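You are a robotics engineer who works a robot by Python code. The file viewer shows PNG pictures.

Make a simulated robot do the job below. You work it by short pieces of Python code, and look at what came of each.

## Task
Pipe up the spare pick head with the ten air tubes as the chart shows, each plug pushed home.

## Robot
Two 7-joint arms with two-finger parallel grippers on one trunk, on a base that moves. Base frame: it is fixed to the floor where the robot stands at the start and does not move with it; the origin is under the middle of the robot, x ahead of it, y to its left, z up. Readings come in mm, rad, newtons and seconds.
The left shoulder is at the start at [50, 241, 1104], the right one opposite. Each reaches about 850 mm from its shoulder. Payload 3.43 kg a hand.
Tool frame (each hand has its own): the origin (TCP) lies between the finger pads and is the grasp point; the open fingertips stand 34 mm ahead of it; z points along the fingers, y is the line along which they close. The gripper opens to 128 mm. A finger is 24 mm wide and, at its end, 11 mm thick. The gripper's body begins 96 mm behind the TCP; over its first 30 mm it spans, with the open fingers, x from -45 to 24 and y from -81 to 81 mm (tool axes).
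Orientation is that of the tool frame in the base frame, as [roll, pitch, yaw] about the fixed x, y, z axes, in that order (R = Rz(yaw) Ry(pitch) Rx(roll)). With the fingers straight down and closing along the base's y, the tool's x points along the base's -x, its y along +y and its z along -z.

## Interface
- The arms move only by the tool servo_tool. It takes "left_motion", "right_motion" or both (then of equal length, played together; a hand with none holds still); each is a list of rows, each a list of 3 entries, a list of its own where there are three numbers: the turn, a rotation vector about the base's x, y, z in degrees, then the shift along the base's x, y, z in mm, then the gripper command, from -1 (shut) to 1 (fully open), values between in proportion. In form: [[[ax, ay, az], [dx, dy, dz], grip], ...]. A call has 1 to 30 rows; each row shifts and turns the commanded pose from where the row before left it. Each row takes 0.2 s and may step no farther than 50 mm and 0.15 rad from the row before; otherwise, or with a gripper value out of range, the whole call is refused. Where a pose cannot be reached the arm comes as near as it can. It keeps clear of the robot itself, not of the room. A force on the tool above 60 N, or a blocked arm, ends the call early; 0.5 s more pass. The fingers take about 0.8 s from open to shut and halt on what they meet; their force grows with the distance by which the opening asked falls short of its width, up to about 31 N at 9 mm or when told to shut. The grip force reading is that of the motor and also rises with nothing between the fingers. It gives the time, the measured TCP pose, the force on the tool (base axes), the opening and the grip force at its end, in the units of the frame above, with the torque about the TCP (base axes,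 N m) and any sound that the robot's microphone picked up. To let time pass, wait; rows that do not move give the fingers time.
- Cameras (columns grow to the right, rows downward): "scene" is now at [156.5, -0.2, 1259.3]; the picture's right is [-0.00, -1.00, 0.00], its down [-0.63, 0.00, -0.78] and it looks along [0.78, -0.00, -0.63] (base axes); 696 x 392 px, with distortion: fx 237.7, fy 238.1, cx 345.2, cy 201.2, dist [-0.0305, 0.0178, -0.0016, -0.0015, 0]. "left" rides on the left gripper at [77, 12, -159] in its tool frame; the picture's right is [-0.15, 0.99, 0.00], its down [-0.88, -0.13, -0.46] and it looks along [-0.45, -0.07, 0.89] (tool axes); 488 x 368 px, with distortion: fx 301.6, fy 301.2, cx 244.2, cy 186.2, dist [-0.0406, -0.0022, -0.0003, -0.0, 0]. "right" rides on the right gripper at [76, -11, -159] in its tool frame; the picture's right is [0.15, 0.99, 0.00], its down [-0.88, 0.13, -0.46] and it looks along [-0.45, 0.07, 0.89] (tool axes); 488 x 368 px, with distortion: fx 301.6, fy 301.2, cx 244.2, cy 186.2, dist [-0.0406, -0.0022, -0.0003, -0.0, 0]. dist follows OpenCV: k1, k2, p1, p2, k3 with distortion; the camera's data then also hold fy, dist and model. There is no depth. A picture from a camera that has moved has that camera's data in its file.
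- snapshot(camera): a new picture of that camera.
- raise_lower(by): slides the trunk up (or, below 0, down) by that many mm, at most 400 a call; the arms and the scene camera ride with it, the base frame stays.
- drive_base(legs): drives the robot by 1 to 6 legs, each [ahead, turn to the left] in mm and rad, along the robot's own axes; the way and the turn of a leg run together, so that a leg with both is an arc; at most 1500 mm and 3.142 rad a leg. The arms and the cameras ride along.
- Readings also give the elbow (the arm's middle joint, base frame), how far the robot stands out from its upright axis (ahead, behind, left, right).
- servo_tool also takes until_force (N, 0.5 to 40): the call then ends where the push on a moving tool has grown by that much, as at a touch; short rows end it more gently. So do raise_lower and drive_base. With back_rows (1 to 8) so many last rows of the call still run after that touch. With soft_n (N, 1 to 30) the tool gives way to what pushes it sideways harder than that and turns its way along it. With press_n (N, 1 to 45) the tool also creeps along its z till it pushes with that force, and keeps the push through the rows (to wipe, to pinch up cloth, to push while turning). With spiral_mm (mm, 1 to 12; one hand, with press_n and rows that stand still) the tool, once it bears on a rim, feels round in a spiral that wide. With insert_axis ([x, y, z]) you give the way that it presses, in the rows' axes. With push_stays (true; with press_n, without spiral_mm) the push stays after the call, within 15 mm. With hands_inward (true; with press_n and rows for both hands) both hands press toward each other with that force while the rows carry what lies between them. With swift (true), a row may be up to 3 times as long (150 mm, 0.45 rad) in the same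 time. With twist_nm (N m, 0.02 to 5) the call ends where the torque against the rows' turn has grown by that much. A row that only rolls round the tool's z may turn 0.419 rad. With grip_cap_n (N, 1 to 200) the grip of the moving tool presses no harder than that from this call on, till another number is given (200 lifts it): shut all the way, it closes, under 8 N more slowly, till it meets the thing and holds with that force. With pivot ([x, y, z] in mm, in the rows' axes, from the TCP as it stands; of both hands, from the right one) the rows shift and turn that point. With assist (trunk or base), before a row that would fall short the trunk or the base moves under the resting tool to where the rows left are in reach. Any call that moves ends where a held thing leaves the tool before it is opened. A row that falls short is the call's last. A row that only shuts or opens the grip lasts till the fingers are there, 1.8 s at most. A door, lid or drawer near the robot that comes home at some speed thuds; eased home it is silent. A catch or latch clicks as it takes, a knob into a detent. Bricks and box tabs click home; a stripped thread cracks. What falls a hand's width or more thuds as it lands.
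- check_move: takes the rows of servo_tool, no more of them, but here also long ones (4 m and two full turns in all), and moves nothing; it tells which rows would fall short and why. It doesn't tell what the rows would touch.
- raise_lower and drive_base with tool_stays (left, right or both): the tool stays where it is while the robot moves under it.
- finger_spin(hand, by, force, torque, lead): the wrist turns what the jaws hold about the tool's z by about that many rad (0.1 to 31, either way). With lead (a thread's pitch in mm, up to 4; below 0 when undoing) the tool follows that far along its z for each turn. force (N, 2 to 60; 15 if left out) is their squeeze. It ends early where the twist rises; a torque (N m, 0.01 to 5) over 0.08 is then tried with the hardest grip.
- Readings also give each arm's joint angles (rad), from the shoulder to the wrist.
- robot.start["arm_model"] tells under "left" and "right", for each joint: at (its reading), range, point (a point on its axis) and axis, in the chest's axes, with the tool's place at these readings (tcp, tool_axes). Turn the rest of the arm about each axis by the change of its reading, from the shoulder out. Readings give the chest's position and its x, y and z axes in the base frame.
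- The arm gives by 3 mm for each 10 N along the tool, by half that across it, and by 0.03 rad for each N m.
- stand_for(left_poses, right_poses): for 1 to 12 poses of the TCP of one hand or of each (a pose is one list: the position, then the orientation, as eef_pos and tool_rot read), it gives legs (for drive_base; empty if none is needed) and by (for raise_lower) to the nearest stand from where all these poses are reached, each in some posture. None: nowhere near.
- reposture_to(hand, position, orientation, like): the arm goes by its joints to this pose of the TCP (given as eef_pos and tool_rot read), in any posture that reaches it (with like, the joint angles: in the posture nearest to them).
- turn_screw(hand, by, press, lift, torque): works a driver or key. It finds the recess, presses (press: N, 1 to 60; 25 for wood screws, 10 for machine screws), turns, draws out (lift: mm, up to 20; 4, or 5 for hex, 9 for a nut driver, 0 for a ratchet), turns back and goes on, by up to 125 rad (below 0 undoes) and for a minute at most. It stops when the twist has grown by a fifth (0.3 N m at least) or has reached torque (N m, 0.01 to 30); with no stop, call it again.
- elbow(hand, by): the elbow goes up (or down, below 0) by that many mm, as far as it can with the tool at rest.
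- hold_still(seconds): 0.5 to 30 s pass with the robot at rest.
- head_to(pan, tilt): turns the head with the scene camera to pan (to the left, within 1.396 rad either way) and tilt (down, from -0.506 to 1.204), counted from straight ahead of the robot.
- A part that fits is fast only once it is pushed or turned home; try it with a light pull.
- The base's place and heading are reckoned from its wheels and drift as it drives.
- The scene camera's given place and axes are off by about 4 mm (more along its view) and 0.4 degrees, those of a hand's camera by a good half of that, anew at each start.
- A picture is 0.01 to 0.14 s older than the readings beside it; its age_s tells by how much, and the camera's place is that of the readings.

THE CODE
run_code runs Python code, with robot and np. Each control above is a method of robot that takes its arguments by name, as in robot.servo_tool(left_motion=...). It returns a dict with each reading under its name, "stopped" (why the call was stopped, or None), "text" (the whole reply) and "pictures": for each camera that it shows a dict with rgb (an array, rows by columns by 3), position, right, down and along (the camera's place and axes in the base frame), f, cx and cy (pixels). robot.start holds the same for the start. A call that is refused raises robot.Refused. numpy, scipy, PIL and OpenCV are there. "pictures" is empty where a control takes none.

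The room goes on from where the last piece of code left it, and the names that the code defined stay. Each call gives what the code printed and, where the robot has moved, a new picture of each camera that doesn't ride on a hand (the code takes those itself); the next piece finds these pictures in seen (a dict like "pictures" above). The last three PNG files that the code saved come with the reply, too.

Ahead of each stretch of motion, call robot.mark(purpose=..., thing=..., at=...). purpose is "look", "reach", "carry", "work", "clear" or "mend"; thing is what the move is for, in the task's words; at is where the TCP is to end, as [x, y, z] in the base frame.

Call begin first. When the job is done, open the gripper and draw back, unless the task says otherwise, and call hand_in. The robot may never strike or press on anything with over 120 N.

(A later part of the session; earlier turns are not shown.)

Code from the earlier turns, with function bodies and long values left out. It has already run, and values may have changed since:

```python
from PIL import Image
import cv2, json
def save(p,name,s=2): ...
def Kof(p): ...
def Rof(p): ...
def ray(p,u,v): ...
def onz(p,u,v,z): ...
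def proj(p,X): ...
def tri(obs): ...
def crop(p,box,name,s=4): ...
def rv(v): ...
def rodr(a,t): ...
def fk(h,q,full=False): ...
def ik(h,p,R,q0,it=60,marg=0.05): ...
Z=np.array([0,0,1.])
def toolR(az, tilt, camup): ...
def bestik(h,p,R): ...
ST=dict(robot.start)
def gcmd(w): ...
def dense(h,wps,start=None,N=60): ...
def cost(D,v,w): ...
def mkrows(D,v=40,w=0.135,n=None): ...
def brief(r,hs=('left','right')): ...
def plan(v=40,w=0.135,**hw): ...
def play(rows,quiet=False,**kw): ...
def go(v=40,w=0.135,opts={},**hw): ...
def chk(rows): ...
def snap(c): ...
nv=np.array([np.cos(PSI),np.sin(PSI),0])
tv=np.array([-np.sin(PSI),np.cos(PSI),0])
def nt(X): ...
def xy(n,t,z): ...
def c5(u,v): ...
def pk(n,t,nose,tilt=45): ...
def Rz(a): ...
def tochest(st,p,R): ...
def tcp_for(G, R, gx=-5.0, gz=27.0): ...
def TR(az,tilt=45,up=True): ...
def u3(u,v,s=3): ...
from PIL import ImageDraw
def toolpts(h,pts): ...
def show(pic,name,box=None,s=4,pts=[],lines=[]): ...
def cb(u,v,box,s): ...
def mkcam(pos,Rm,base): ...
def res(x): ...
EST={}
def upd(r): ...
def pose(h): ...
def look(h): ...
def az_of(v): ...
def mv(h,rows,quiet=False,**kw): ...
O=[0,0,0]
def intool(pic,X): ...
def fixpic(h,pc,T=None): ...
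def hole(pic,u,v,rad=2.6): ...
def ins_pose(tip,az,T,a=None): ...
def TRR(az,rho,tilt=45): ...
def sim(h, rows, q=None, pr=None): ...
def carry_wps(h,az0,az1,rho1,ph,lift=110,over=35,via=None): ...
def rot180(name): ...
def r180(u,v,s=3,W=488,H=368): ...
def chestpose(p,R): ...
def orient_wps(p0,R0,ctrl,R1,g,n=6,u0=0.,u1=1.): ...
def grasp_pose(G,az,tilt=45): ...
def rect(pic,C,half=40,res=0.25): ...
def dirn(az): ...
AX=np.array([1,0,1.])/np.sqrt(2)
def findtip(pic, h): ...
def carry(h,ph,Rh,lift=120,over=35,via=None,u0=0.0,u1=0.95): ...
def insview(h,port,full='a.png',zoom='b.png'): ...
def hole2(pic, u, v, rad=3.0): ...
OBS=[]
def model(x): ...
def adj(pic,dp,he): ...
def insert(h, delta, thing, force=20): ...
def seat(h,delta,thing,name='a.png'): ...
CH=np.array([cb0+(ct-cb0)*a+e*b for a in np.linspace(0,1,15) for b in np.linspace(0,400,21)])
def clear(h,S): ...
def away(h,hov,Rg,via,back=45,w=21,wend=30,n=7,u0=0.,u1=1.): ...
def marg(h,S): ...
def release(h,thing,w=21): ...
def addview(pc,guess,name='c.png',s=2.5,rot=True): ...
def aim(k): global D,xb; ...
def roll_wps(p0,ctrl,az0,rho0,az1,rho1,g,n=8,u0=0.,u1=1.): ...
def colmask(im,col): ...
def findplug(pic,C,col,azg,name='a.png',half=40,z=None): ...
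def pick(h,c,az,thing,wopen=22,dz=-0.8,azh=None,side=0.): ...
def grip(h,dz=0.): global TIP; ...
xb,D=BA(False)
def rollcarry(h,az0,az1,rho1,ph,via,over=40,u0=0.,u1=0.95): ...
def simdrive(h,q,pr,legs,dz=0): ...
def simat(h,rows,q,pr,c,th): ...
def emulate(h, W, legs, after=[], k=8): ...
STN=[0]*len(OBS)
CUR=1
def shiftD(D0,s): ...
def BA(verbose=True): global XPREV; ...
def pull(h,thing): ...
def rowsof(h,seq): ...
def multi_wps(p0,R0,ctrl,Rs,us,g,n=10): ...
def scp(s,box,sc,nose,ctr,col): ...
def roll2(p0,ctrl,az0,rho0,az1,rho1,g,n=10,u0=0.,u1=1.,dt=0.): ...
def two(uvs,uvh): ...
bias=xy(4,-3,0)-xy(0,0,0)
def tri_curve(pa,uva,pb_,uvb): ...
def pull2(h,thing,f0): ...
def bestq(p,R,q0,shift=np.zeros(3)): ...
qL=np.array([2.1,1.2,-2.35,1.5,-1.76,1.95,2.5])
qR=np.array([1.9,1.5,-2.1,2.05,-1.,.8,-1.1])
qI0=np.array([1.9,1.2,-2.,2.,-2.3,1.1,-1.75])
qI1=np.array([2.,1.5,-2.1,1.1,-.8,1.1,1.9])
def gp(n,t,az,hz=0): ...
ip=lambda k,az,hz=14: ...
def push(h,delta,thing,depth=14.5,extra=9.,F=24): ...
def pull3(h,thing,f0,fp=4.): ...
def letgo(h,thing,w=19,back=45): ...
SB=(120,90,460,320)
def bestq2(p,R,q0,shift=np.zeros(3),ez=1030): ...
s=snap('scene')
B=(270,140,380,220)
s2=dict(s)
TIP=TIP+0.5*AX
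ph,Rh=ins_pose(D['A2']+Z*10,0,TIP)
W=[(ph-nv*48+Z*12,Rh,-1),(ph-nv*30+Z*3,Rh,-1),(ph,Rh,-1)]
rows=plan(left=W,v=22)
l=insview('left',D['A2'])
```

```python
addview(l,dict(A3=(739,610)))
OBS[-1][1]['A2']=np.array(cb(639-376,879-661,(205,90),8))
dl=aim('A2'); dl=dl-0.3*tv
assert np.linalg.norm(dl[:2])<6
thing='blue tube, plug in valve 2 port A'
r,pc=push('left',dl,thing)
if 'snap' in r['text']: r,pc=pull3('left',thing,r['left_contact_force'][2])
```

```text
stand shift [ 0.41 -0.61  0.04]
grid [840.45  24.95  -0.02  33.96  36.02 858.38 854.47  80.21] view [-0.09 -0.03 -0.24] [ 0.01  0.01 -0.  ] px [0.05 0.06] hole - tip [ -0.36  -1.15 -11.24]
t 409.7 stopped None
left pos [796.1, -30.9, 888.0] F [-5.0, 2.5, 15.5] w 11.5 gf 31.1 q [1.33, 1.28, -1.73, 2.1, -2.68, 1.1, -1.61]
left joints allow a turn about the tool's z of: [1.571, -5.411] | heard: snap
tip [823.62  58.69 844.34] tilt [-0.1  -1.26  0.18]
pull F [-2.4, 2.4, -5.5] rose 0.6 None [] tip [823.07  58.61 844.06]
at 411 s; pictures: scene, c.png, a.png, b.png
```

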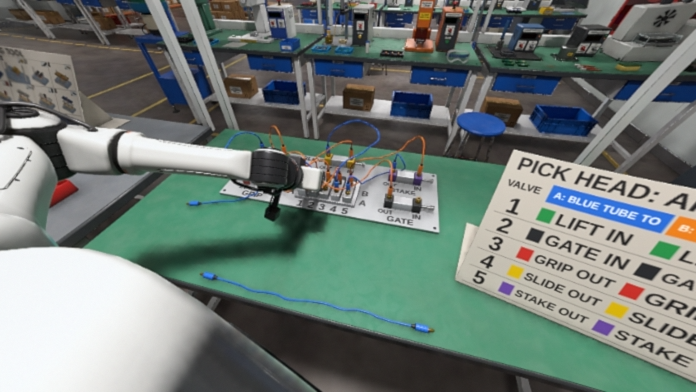

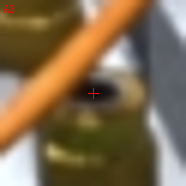

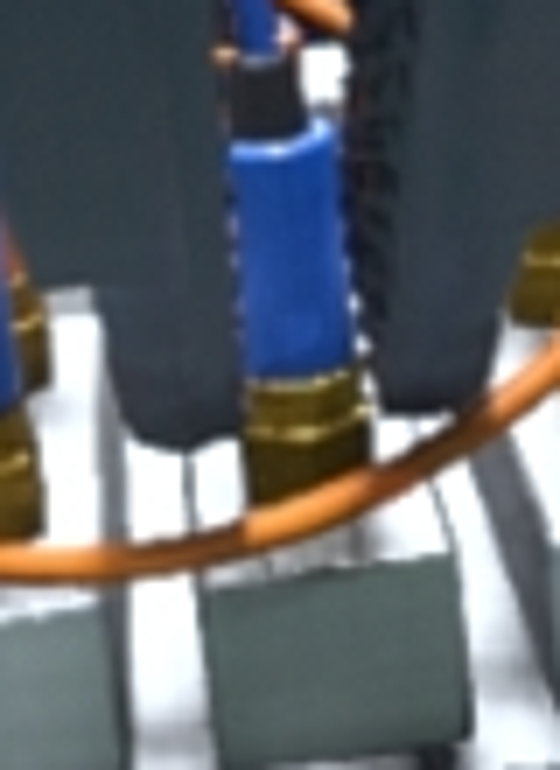

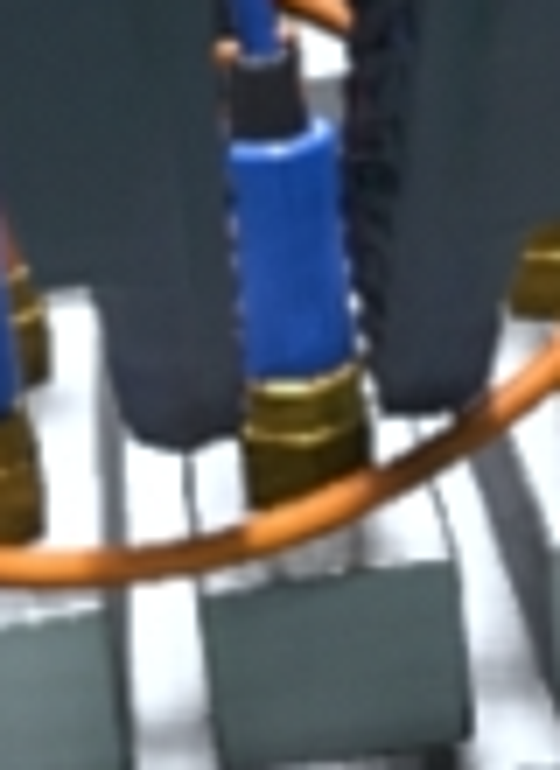

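```python
s=snap('scene'); box=(170,185,250,235); show(s,'d.png',box,12)
def letgo(h,thing,w=19,back=45,down=3.5):
    p0,R0=pose(h);pb=p0-R0[:,2]*back
    robot.mark(purpose='clear',thing=thing,at=[float(x) for x in pb])
    e=EST.get(h);r=mv(h,[(O,[0,0,-down],-1),(O,O,-1),(O,O,gcmd(w))],quiet=True)
    pc=look(h);show(pc,'a.png',(205,90,285,200),7);rot180('a.png');return pb,R0
show(s,'c.png',box,12)
```

```text
at 411 s; pictures: d.png, c.png
```

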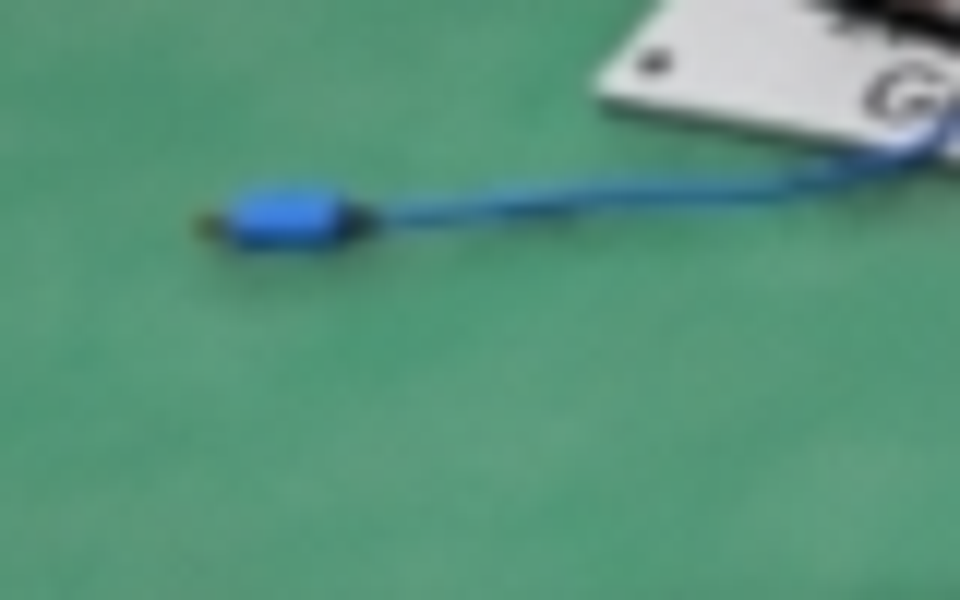

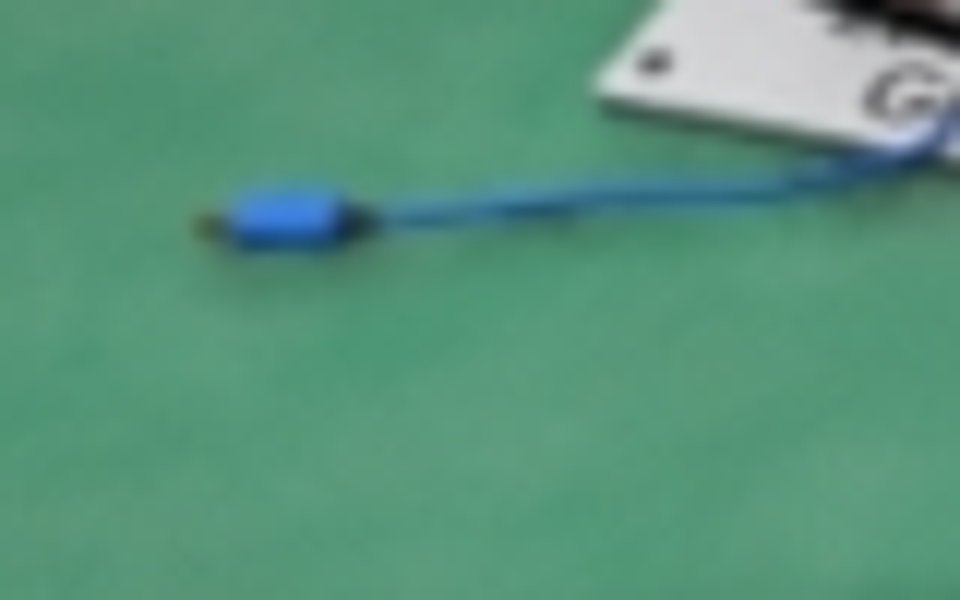

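```python
est,aze=scp(s,box,12,(190,227),(286,218),(385,216))
p0,R0=pose('left');pb=p0-R0[:,2]*55
azh=round(aze);pg,Rg=grasp_pose(est,azh);hov=pg+Z*75
W=[(pb,R0,gcmd(19))]+roll2(pb,[xy(715,100,995),xy(700,250,980),hov],0,180,azh,0,gcmd(48),12,0.08,0.97,0)
rows=plan(left=W,w=0.14); S=sim('left',rows); print(len(rows['left']),marg('left',S),clear('left',S),S[:,7].max().round(1),S[-1].round(2))
assert 'every row' in chk(rowsof('left',W+[(pg,Rg,0)]))['text']
letgo('left','blue tube at valve 2 port A',down=6)
rows=plan(left=W,w=0.14); assert 'every row' in chk(rows)['text']
robot.mark(purpose='reach',thing='blue tube (valve 2 A), second plug',at=[float(x) for x in hov])
r=play(rows)
l=look('left'); c,azp=findplug(l,est,'b',azh,'b.png')
s=snap('scene'); show(s,'c.png',(170,105,440,255),5)
```

```text
plug [714.7 406.  806. ] az 107.5 len 47.6
37 0.06 411 0.0 [   1.27    1.33   -1.5     1.4    -2.21    1.85    2.25    0.    491.05  325.97 1144.18]
14 rows: every row is in reach
37 rows: every row is in reach
t 421.2 stopped None
left pos [757.3, 307.9, 907.3] F [-1.0, -0.4, 1.2] w 47.5 gf 0.0 q [1.11, 1.32, -1.31, 1.4, -2.25, 1.87, 2.24]
left joints allow a turn about the tool's z of: [5.236, -0.698]
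plug [715.22 404.33 806.  ] az 103.6 (collar 102.9) size 27.1 x 14.6
at 421 s; pictures: scene, a.png, b.png, c.png
```

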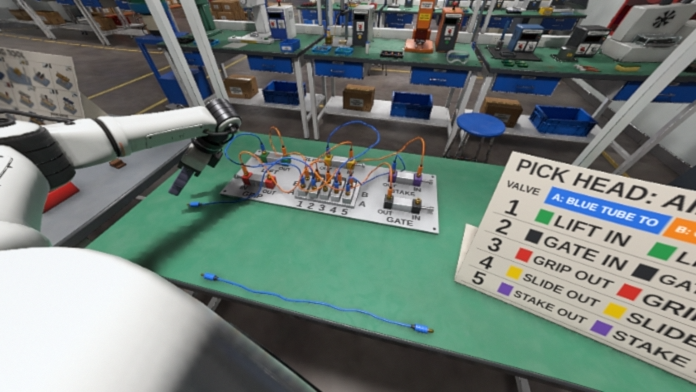

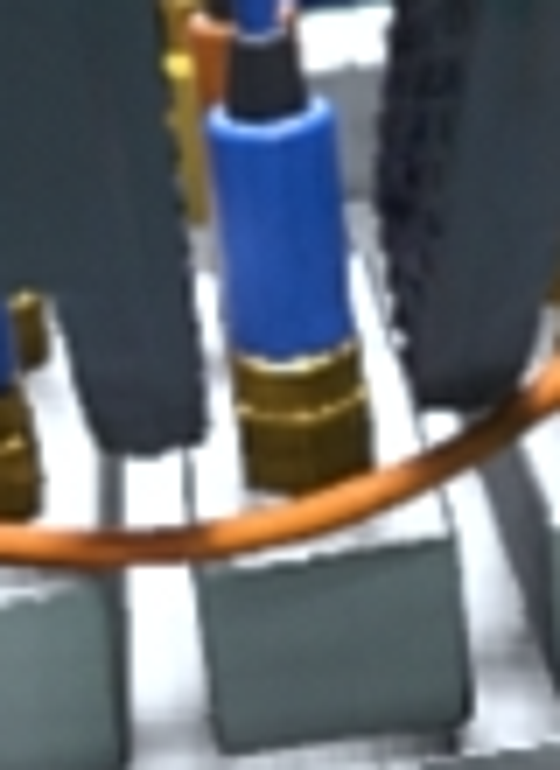

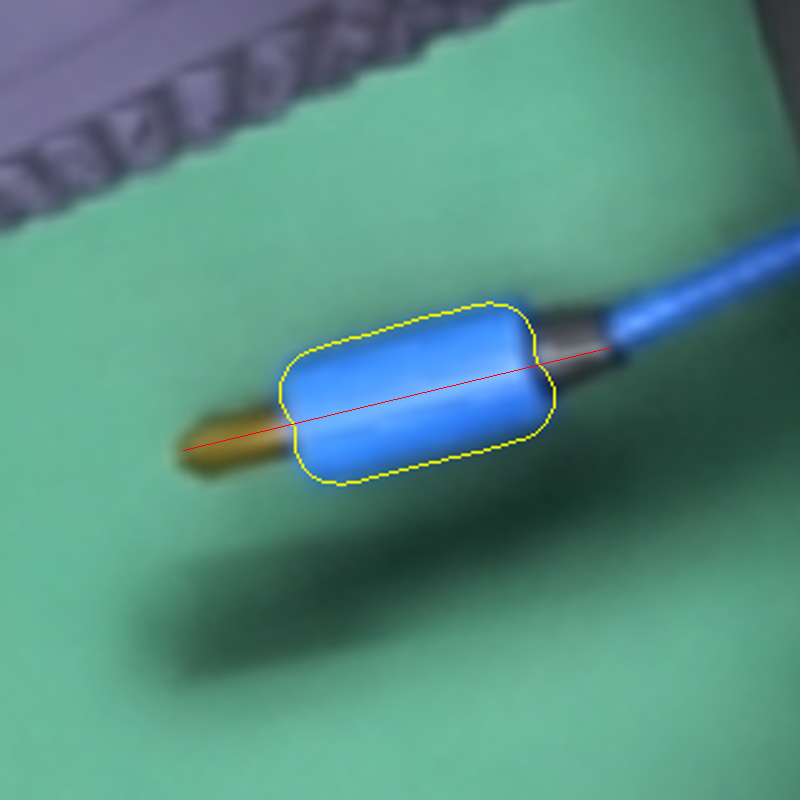

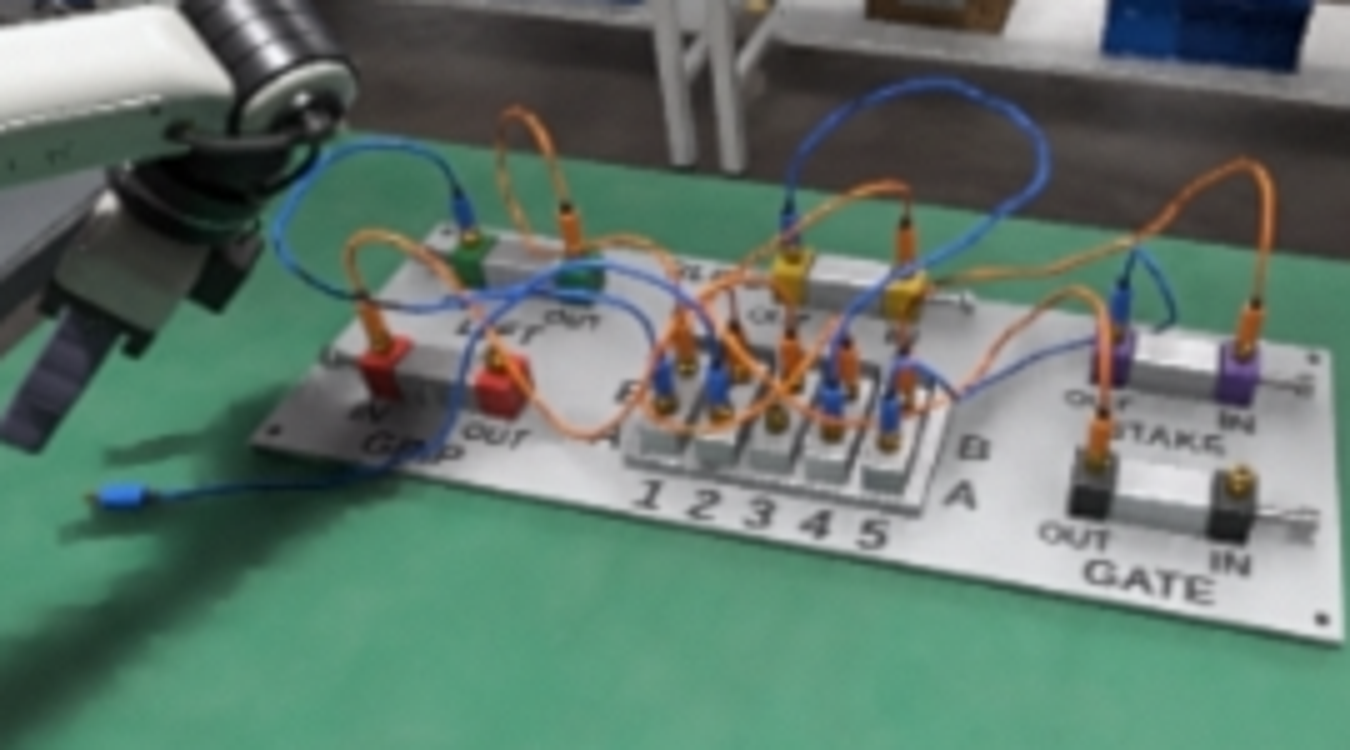

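```python
pc=pick('left',c,103.5,'blue tube (valve 2 A), second plug',dz=-0.4)
pc=grip('left'); show(pc,'b.png',None,2); print(TIP)
p0,R0=pose('left');pb=p0+Z*30
for az in (-68,-72,-76):
    azm=-92
    ph,Rh=ins_pose(D['gaIN']+Z*13,az,TIP)
    W=[(pb,R0,-1)]+multi_wps(pb,R0,[xy(690,310,925),xy(660,120,975),xy(720,-130,975),ph+Z*22-dirn(-20)*18],[TR(azm,45,False),TR((azm+az)/2-3,45,False),Rh],[.42,.8,1.],-1,12)+[(ph,Rh,-1)]
    rows=plan(left=W,w=0.14); S=sim('left',rows); print(az,len(rows['left']),marg('left',S),clear('left',S),S[:,7].max().round(1),S[:,6].max().round(2),S[:,10].min().round(),S[-1].round(2)); chk(rowsof('left',W+[(ph-Z*36,Rh,0)]))
print([nt(x).round() for x in CH[[0,-1]]])
```

```text
t 422.6 stopped None
left pos [756.7, 302.5, 833.0] F [0.4, -0.4, 0.6] w 21.7 gf 0.2 q [0.98, 1.25, -1.36, 1.34, -2.27, 1.7, 2.3]
left joints allow a turn about the tool's z of: [5.411, -0.698]
tcp [720.48 385.57 832.66] aim [719.79 385.31 832.4 ]
t 423.3 stopped None
left pos [756.6, 302.4, 833.1] F [-0.4, -0.4, 0.3] w 11.7 gf 30.9 q [0.98, 1.25, -1.36, 1.34, -2.27, 1.7, 2.3]
left joints allow a turn about the tool's z of: [5.411, -0.698]
tcp [720.42 385.47 832.76]
tip in tool [11.71 -0.35 49.61] along 27.8
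[12.27  0.15 50.17]
-68 24 0.03 219 0.0 2.97 1105.0 [   1.26    0.75   -1.41    1.47   -1.63    0.72    2.91    0.    591.87  186.12 1104.77]
15 rows: every row is in reach
-72 24 0.18 223 0.0 2.82 1104.0 [   1.26    0.74   -1.39    1.41   -1.51    0.75    2.75    0.    593.01  182.57 1103.71]
15 rows: every row is in reach
-76 24 0.29 227 0.0 2.68 1102.0 [   1.26    0.72   -1.38    1.35   -1.41    0.8     2.59    0.    594.62  177.42 1102.37]
15 rows: every row is in reach
[array([ 632., -335.,  800.]), array([ 673., -757., 1068.])]
at 423 s; pictures: scene, b.png
```

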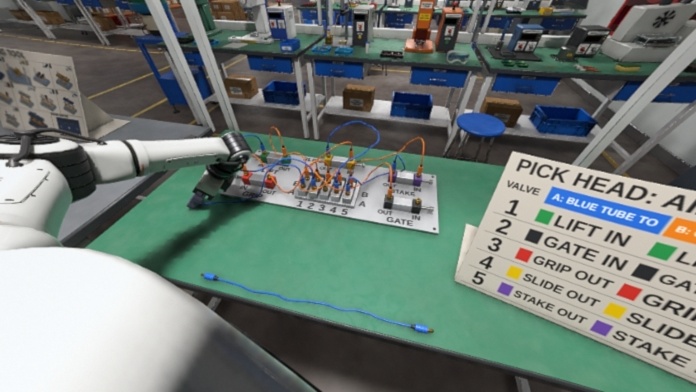

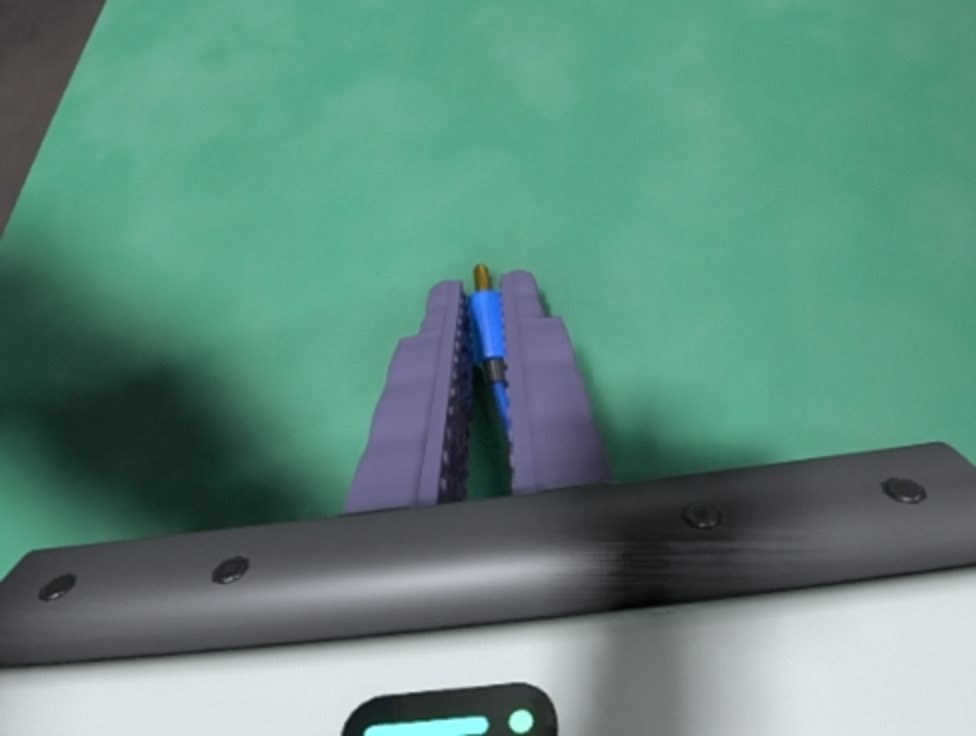

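```python
az,azm=-70,-92
ph,Rh=ins_pose(D['gaIN']+Z*13,az,TIP)
W=[(pb,R0,-1)]+multi_wps(pb,R0,[xy(690,310,925),xy(660,120,975),xy(720,-130,975),ph+Z*22-dirn(-20)*18],[TR(azm,45,False),TR((azm+az)/2-3,45,False),Rh],[.42,.8,1.],-1,12)+[(ph,Rh,-1)]
rows=plan(left=W,w=0.14); S=sim('left',rows); print(marg('left',S),clear('left',S),S[:,7].max().round(1))
assert 'every row' in chk(rows)['text']
robot.mark(purpose='carry',thing='blue tube, plug to GATE IN',at=[float(x) for x in ph])
play(rows)
l=insview('left',D['gaIN'])
s=snap('scene'); show(s,'c.png',SB,4)
```

```text
0.11 221 0.0
24 rows: every row is in reach
t 428.7 stopped None
left pos [794.0, -306.1, 910.8] F [-0.3, 0.2, -0.6] w 11.6 gf 31.0 q [1.28, 0.75, -1.43, 1.44, -1.55, 0.72, 2.82]
left joints allow a turn about the tool's z of: [5.76, -0.175]
dis [ 1.88 -0.79  0.48] tip [ 833.52 -240.96  866.94] port [ 833.6  -240.69  854.47]
at 429 s; pictures: scene, a.png, b.png, c.png
```

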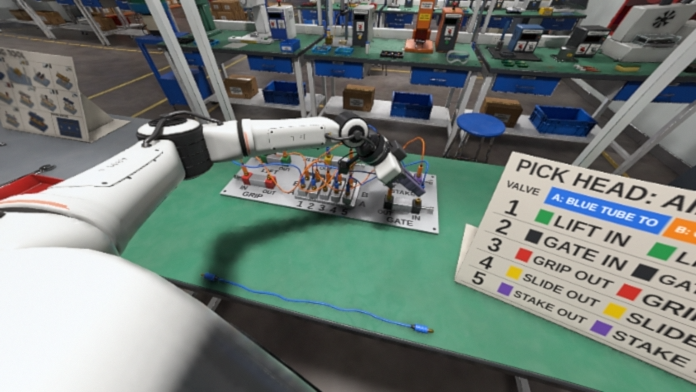

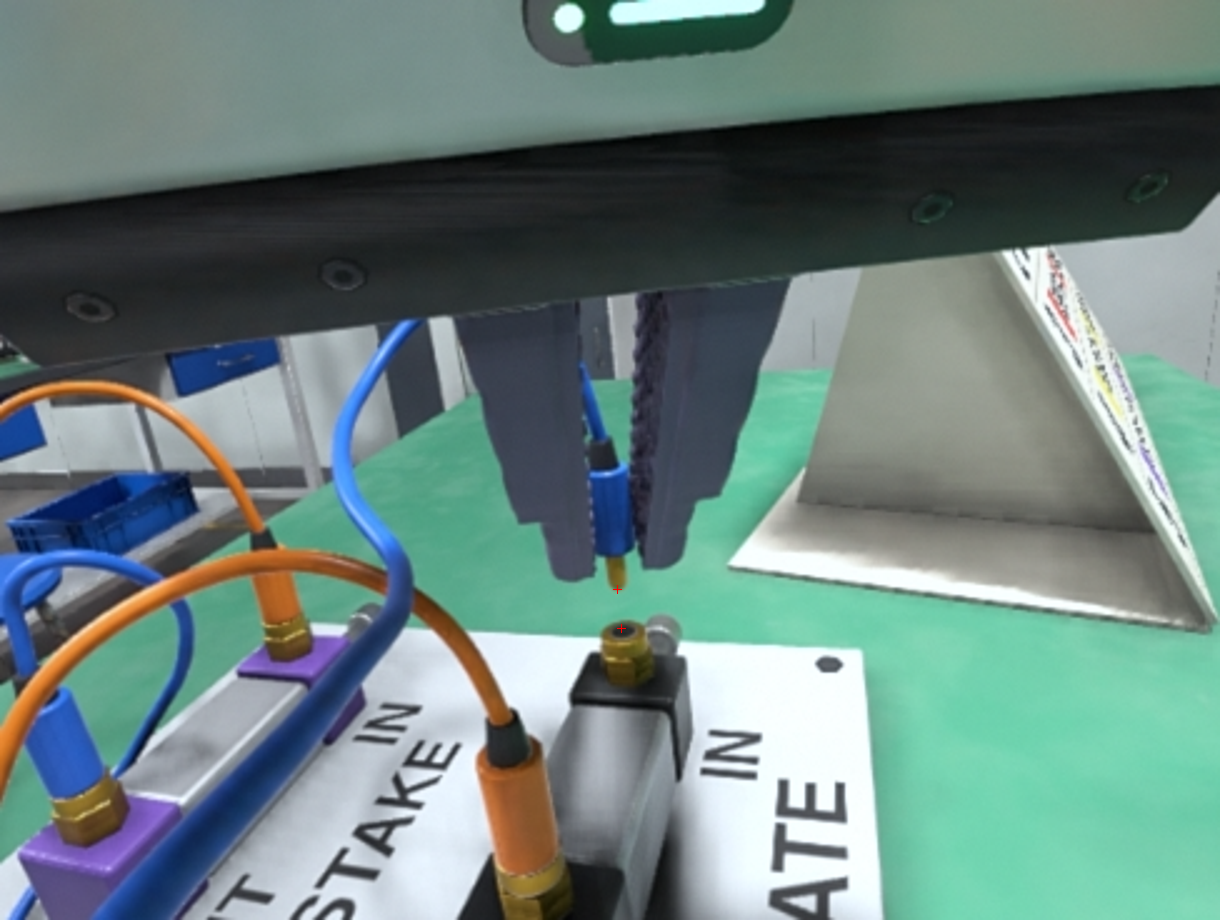

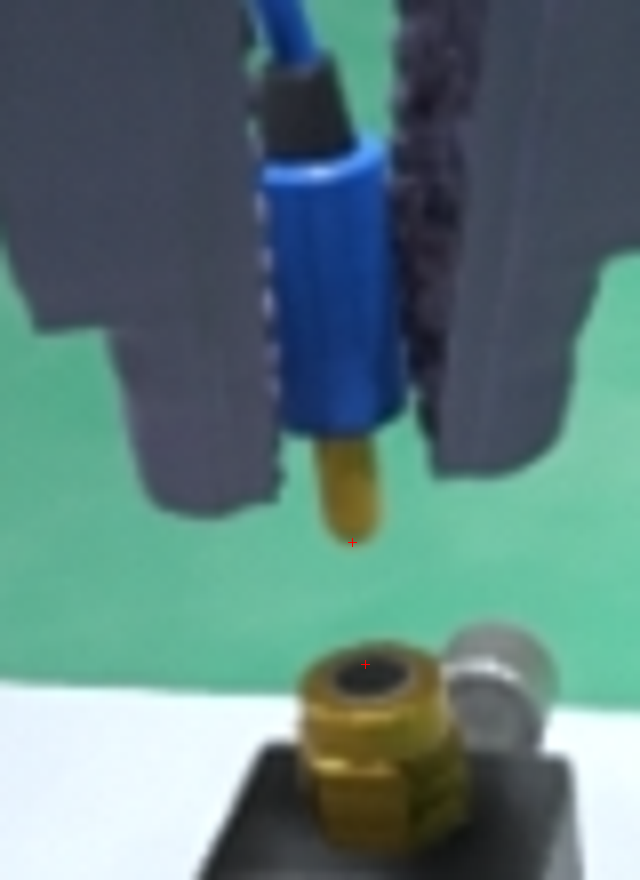

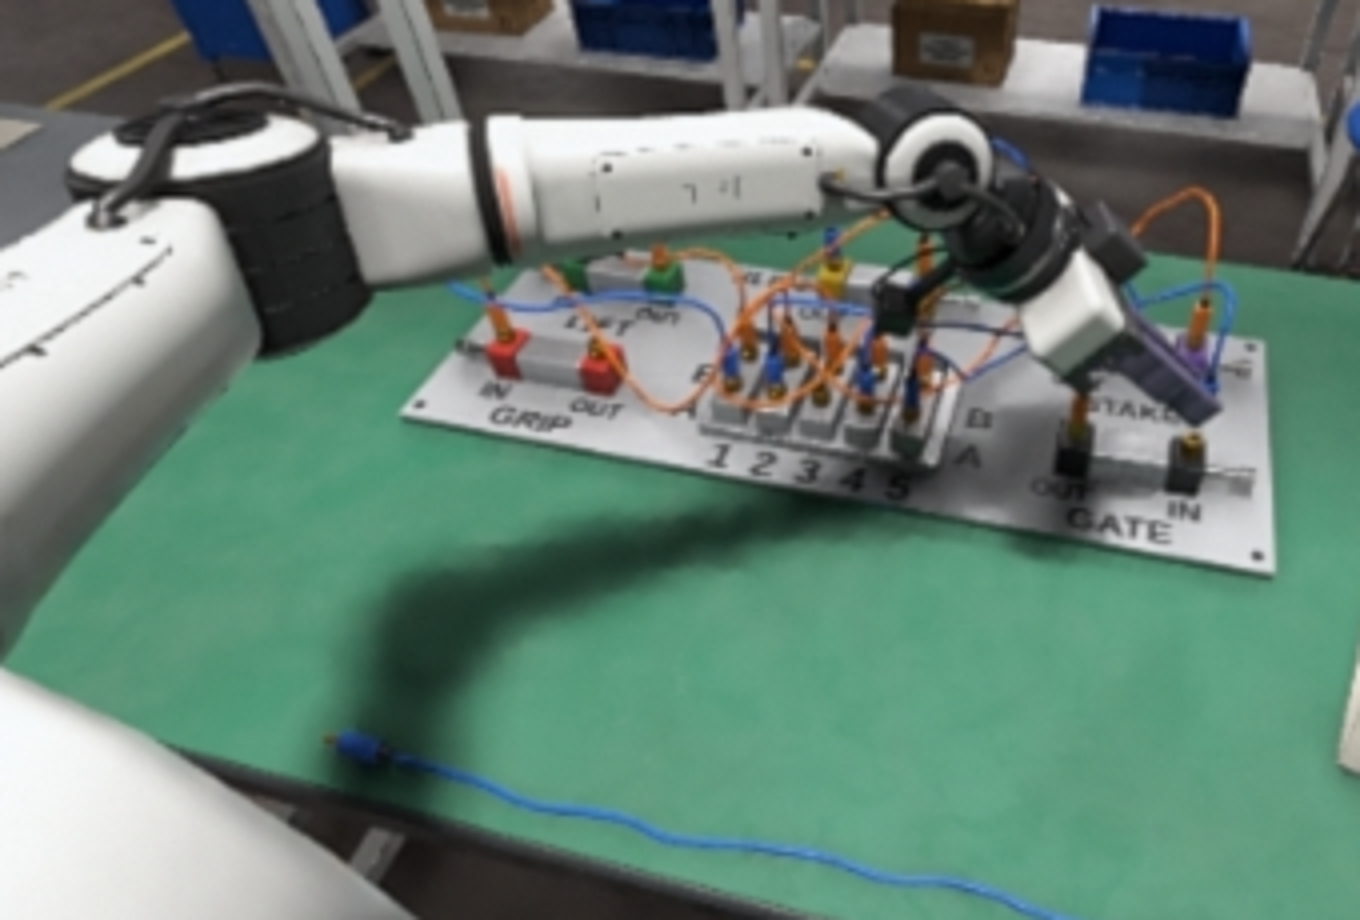

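```python
def tiles(pic,keys,name,rot=True,mm=34,px=330):
    T=[]
    for k in keys:
        X=D[k]+Z*10;uv=proj(pic,[X])[0];d=np.linalg.norm(X-pic['position']);h=int(max(14,mm*pic['f']/d))
        im=cv2.getRectSubPix(pic['rgb'],(int(h*1.3),2*h),tuple(map(float,uv)));I=Image.fromarray(im).resize((int(px*.65*1.6),int(px*1.6)),Image.BICUBIC)
        if rot: I=I.rotate(180)
        ImageDraw.Draw(I).text((3,3),k,fill=(255,0,0));T.append(np.array(I))
    Image.fromarray(np.hstack(T)).save(name)
lg=l
TIP=TIP+0.3*AX
addview(l,dict(gaIN=(623,632)))
dl=aim('gaIN'); Xh=onz(l,*OBS[-1][1]['gaIN'],854.46); d2=Xh-(l['tool'][0]+l['tool'][1]@TIP); print('by plane',nt(d2))
assert np.linalg.norm(dl[:2])<6 and np.linalg.norm(dl-d2)<3.5
thing='blue tube, plug in GATE IN'
r,pc=push('left',dl,thing)
if 'snap' in r['text']: r,pc=pull3('left',thing,r['left_contact_force'][2],3.5)
tiles(pc,['stOUT','stIN','gaOUT','gaIN'],'c.png')
```

```text
stand shift [ 0.39 -0.61  0.03]
grid [840.45  24.95  -0.02  33.96  36.03 858.39 854.48  80.23] view [ 0.29  0.07 -0.03] [ 0.   -0.01  0.01] px [0.04] hole - tip [ -0.33   0.12 -12.13]
by plane [ -0.7    1.91 -12.18]
t 430.8 stopped None
left pos [795.9, -306.3, 881.3] F [-1.3, 1.5, 9.2] w 11.6 gf 31.2 q [1.23, 0.74, -1.45, 1.4, -1.54, 0.65, 2.76]
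left joints allow a turn about the tool's z of: [5.76, -0.175] | heard: snap
tip [ 834.98 -242.11  838.31] tilt [-0.77 -0.41 -0.1 ]
pull F [1.6, -3.5, -1.7] rose 0.1 None [] tip [ 835.21 -241.61  838.1 ]
at 432 s; pictures: scene, a.png, b.png, c.png
```

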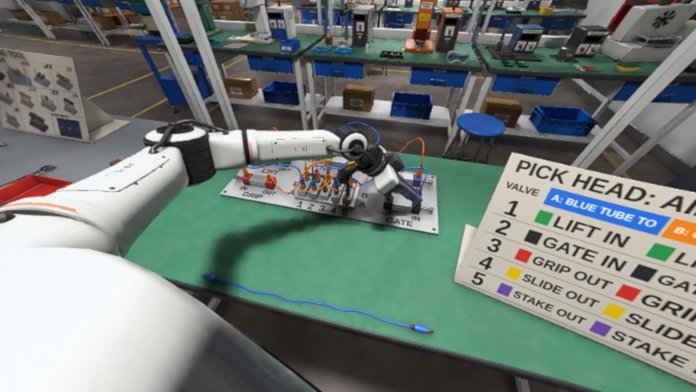

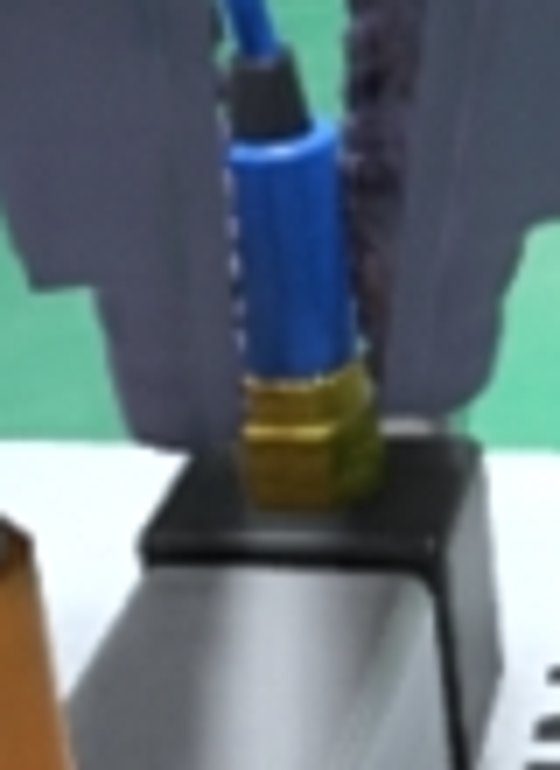

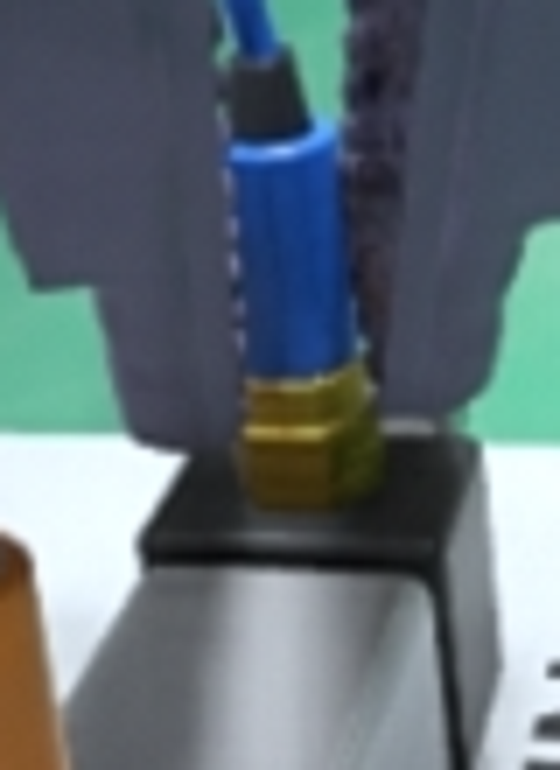

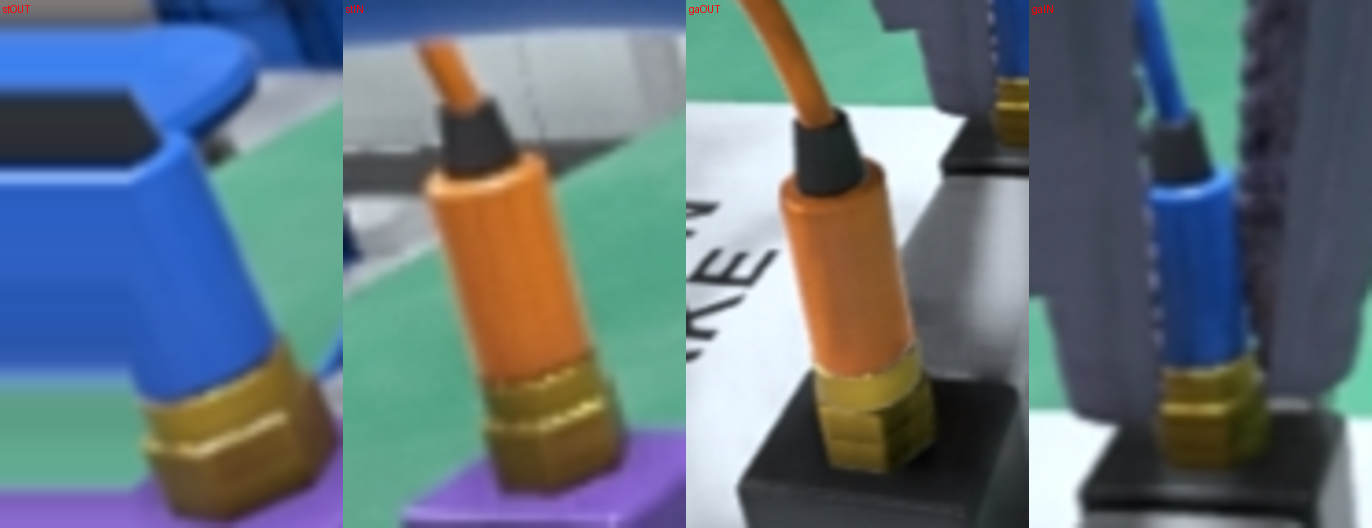

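```python
r=mv('left',[(O,[0,-0.5,1.6],-1),(O,O,-1),(O,O,-1)])
pc=look('left');print('tip',nt(pc['tool'][0]+pc['tool'][1]@TIP));show(pc,'b.png',(205,90,285,200),7);rot180('b.png')
def bq(p,R,q0,back,turn,dz=0):
    c0=np.array(ST['chest position']);Rb=np.array(ST['chest axes']).T;hd=Rb[:,0]*[1,1,0];hd/=np.linalg.norm(hd)
    a=np.radians(turn);sh=-back*(Rz(a/2)@hd)*(np.sinc(a/2/np.pi))+Z*dz
    T=Rz(-a);p2=c0+T@(p-sh-c0);R2=T@R
    m,q,e=bestq2(p2,R2,q0,ez=1000);return float(round(m,2))
PO={'Lhov':(gp(519,217,90,70),qL),'L':(gp(519,217,90),qL),'grOUT-45':(ip('grOUT',-45,-15),qI1),'grOUT-35':(ip('grOUT',-35,-15),qI1),'R':(gp(620,-110,-125),qR),'R2':(gp(620,-110,-140),qR),'A3':(ip('A3',0,-15),qI0)}
print(list(PO))
for back,turn in [(150,0),(200,0),(250,0),(120,15),(160,15),(160,-12),(200,-12)]:
    print(back,turn,[bq(p,R,q,back,turn) for (p,R),q in PO.values()])
```

```text
t 432.6 stopped None
left pos [793.5, -307.2, 882.2] F [2.8, -1.8, -3.6] w 11.6 gf 30.8 q [1.24, 0.73, -1.46, 1.41, -1.56, 0.66, 2.79]
left joints allow a turn about the tool's z of: [5.76, -0.175]
tip [ 833.2 -241.8  838.2]
['Lhov', 'L', 'grOUT-45', 'grOUT-35', 'R', 'R2', 'A3']
150 0 [0.11, 0.12, 0.59, 0.78, 0.65, -9.0, 0.5]
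200 0 [0.21, 0.2, -9.0, 0.44, -9.0, -9.0, 0.62]
250 0 [0.28, 0.31, -9.0, -9.0, -9.0, -9.0, 0.72]
120 15 [0.19, 0.19, -9.0, 0.56, -9.0, -9.0, 0.58]
160 15 [0.28, 0.28, -9.0, -9.0, -9.0, -9.0, 0.68]
160 -12 [0.04, 0.06, 0.89, 0.74, 0.79, 0.53, 0.42]
200 -12 [0.1, 0.11, 0.64, 0.78, 0.66, -9.0, 0.5]
at 433 s; pictures: scene, b.png
```

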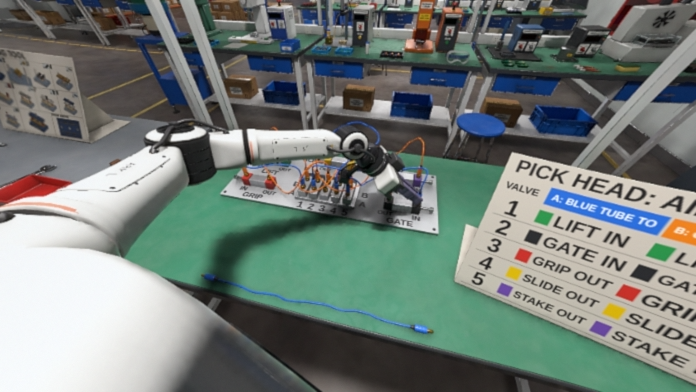

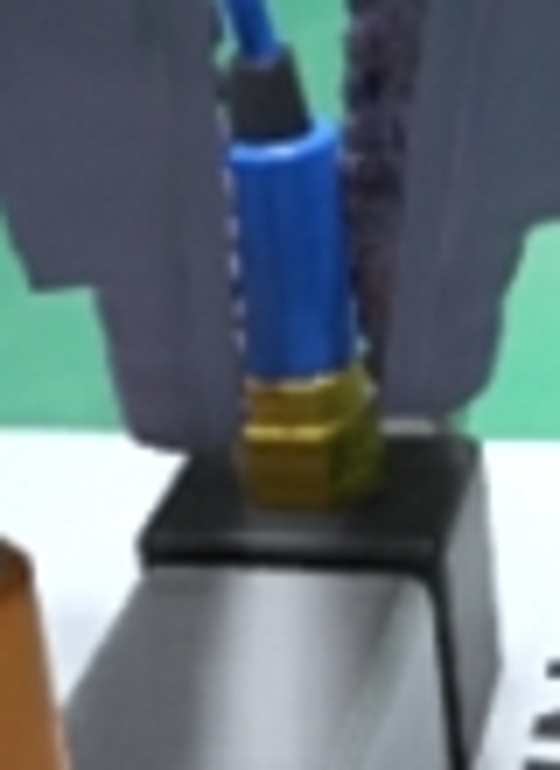

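```python
print([k for k in ST if k!='text']); print([x for x in ST['text'].split('\n') if 'behind' in x]); print(CUR,set(STN))
p0,R0=pose('left');pb=p0-R0[:,2]*50
W=[(pb,R0,gcmd(19))]+multi_wps(pb,R0,[xy(765,-140,975),xy(735,-20,990)],[TR(-92,45,False)],[1.],gcmd(19),5)
rows=plan(left=W,w=0.14); S=sim('left',rows); print(len(rows['left']),marg('left',S),clear('left',S),S[:,7].max().round(1),S[-1].round(2))
assert 'every row' in chk(rows)['text']
letgo('left','blue tube at GATE IN',down=4)
robot.mark(purpose='clear',thing='blue tube at GATE IN',at=[float(x) for x in W[-1][0]])
play(plan(left=W,w=0.14))
s=snap('scene'); show(s,'c.png',SB,4)
l=look('left'); show(l,'b.png',None,2.5); rot180('b.png')
```

```text
['stopped', 'clock', 'left_eef_pos', 'left_tool_rot', 'left_contact_force', 'left_ft_torque', 'left_grip_width', 'left_gripper_force', 'left_joint angles', 'left_elbow', 'right_eef_pos', 'right_tool_rot', 'right_contact_force', 'right_ft_torque', 'right_grip_width', 'right_gripper_force', 'right_joint angles', 'right_elbow', 'trunk travel left (down, up)', 'robot x, y, heading', 'stands out', 'chest position', 'chest axes', 'head pan, tilt', 'pictures', 'arm_model', "left joints allow a turn about the tool's z of", "right joints allow a turn about the tool's z of", 'cut short', 'left_mean force', 'right_mean force', 'the left tool went since the first touch', 'heard', 'stopped in row 2 (left hand)', 'stopped in row 3 (left hand)', 'stopped in row 4 (left hand)']
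[]
1 {0, 1}
8 0.35 234 0.0 [   1.26    1.31   -1.27    1.69   -0.98    1.14    2.08    0.    496.68  322.33 1153.78]
8 rows: every row is in reach
t 436.4 stopped None
left pos [727.8, -100.6, 989.6] F [-0.5, 0.5, 0.5] w 18.8 gf 0.1 q [1.23, 1.31, -1.23, 1.69, -0.99, 1.14, 2.09]
left joints allow a turn about the tool's z of: [5.061, -0.873]
at 436 s; pictures: scene, a.png, c.png, b.png
```

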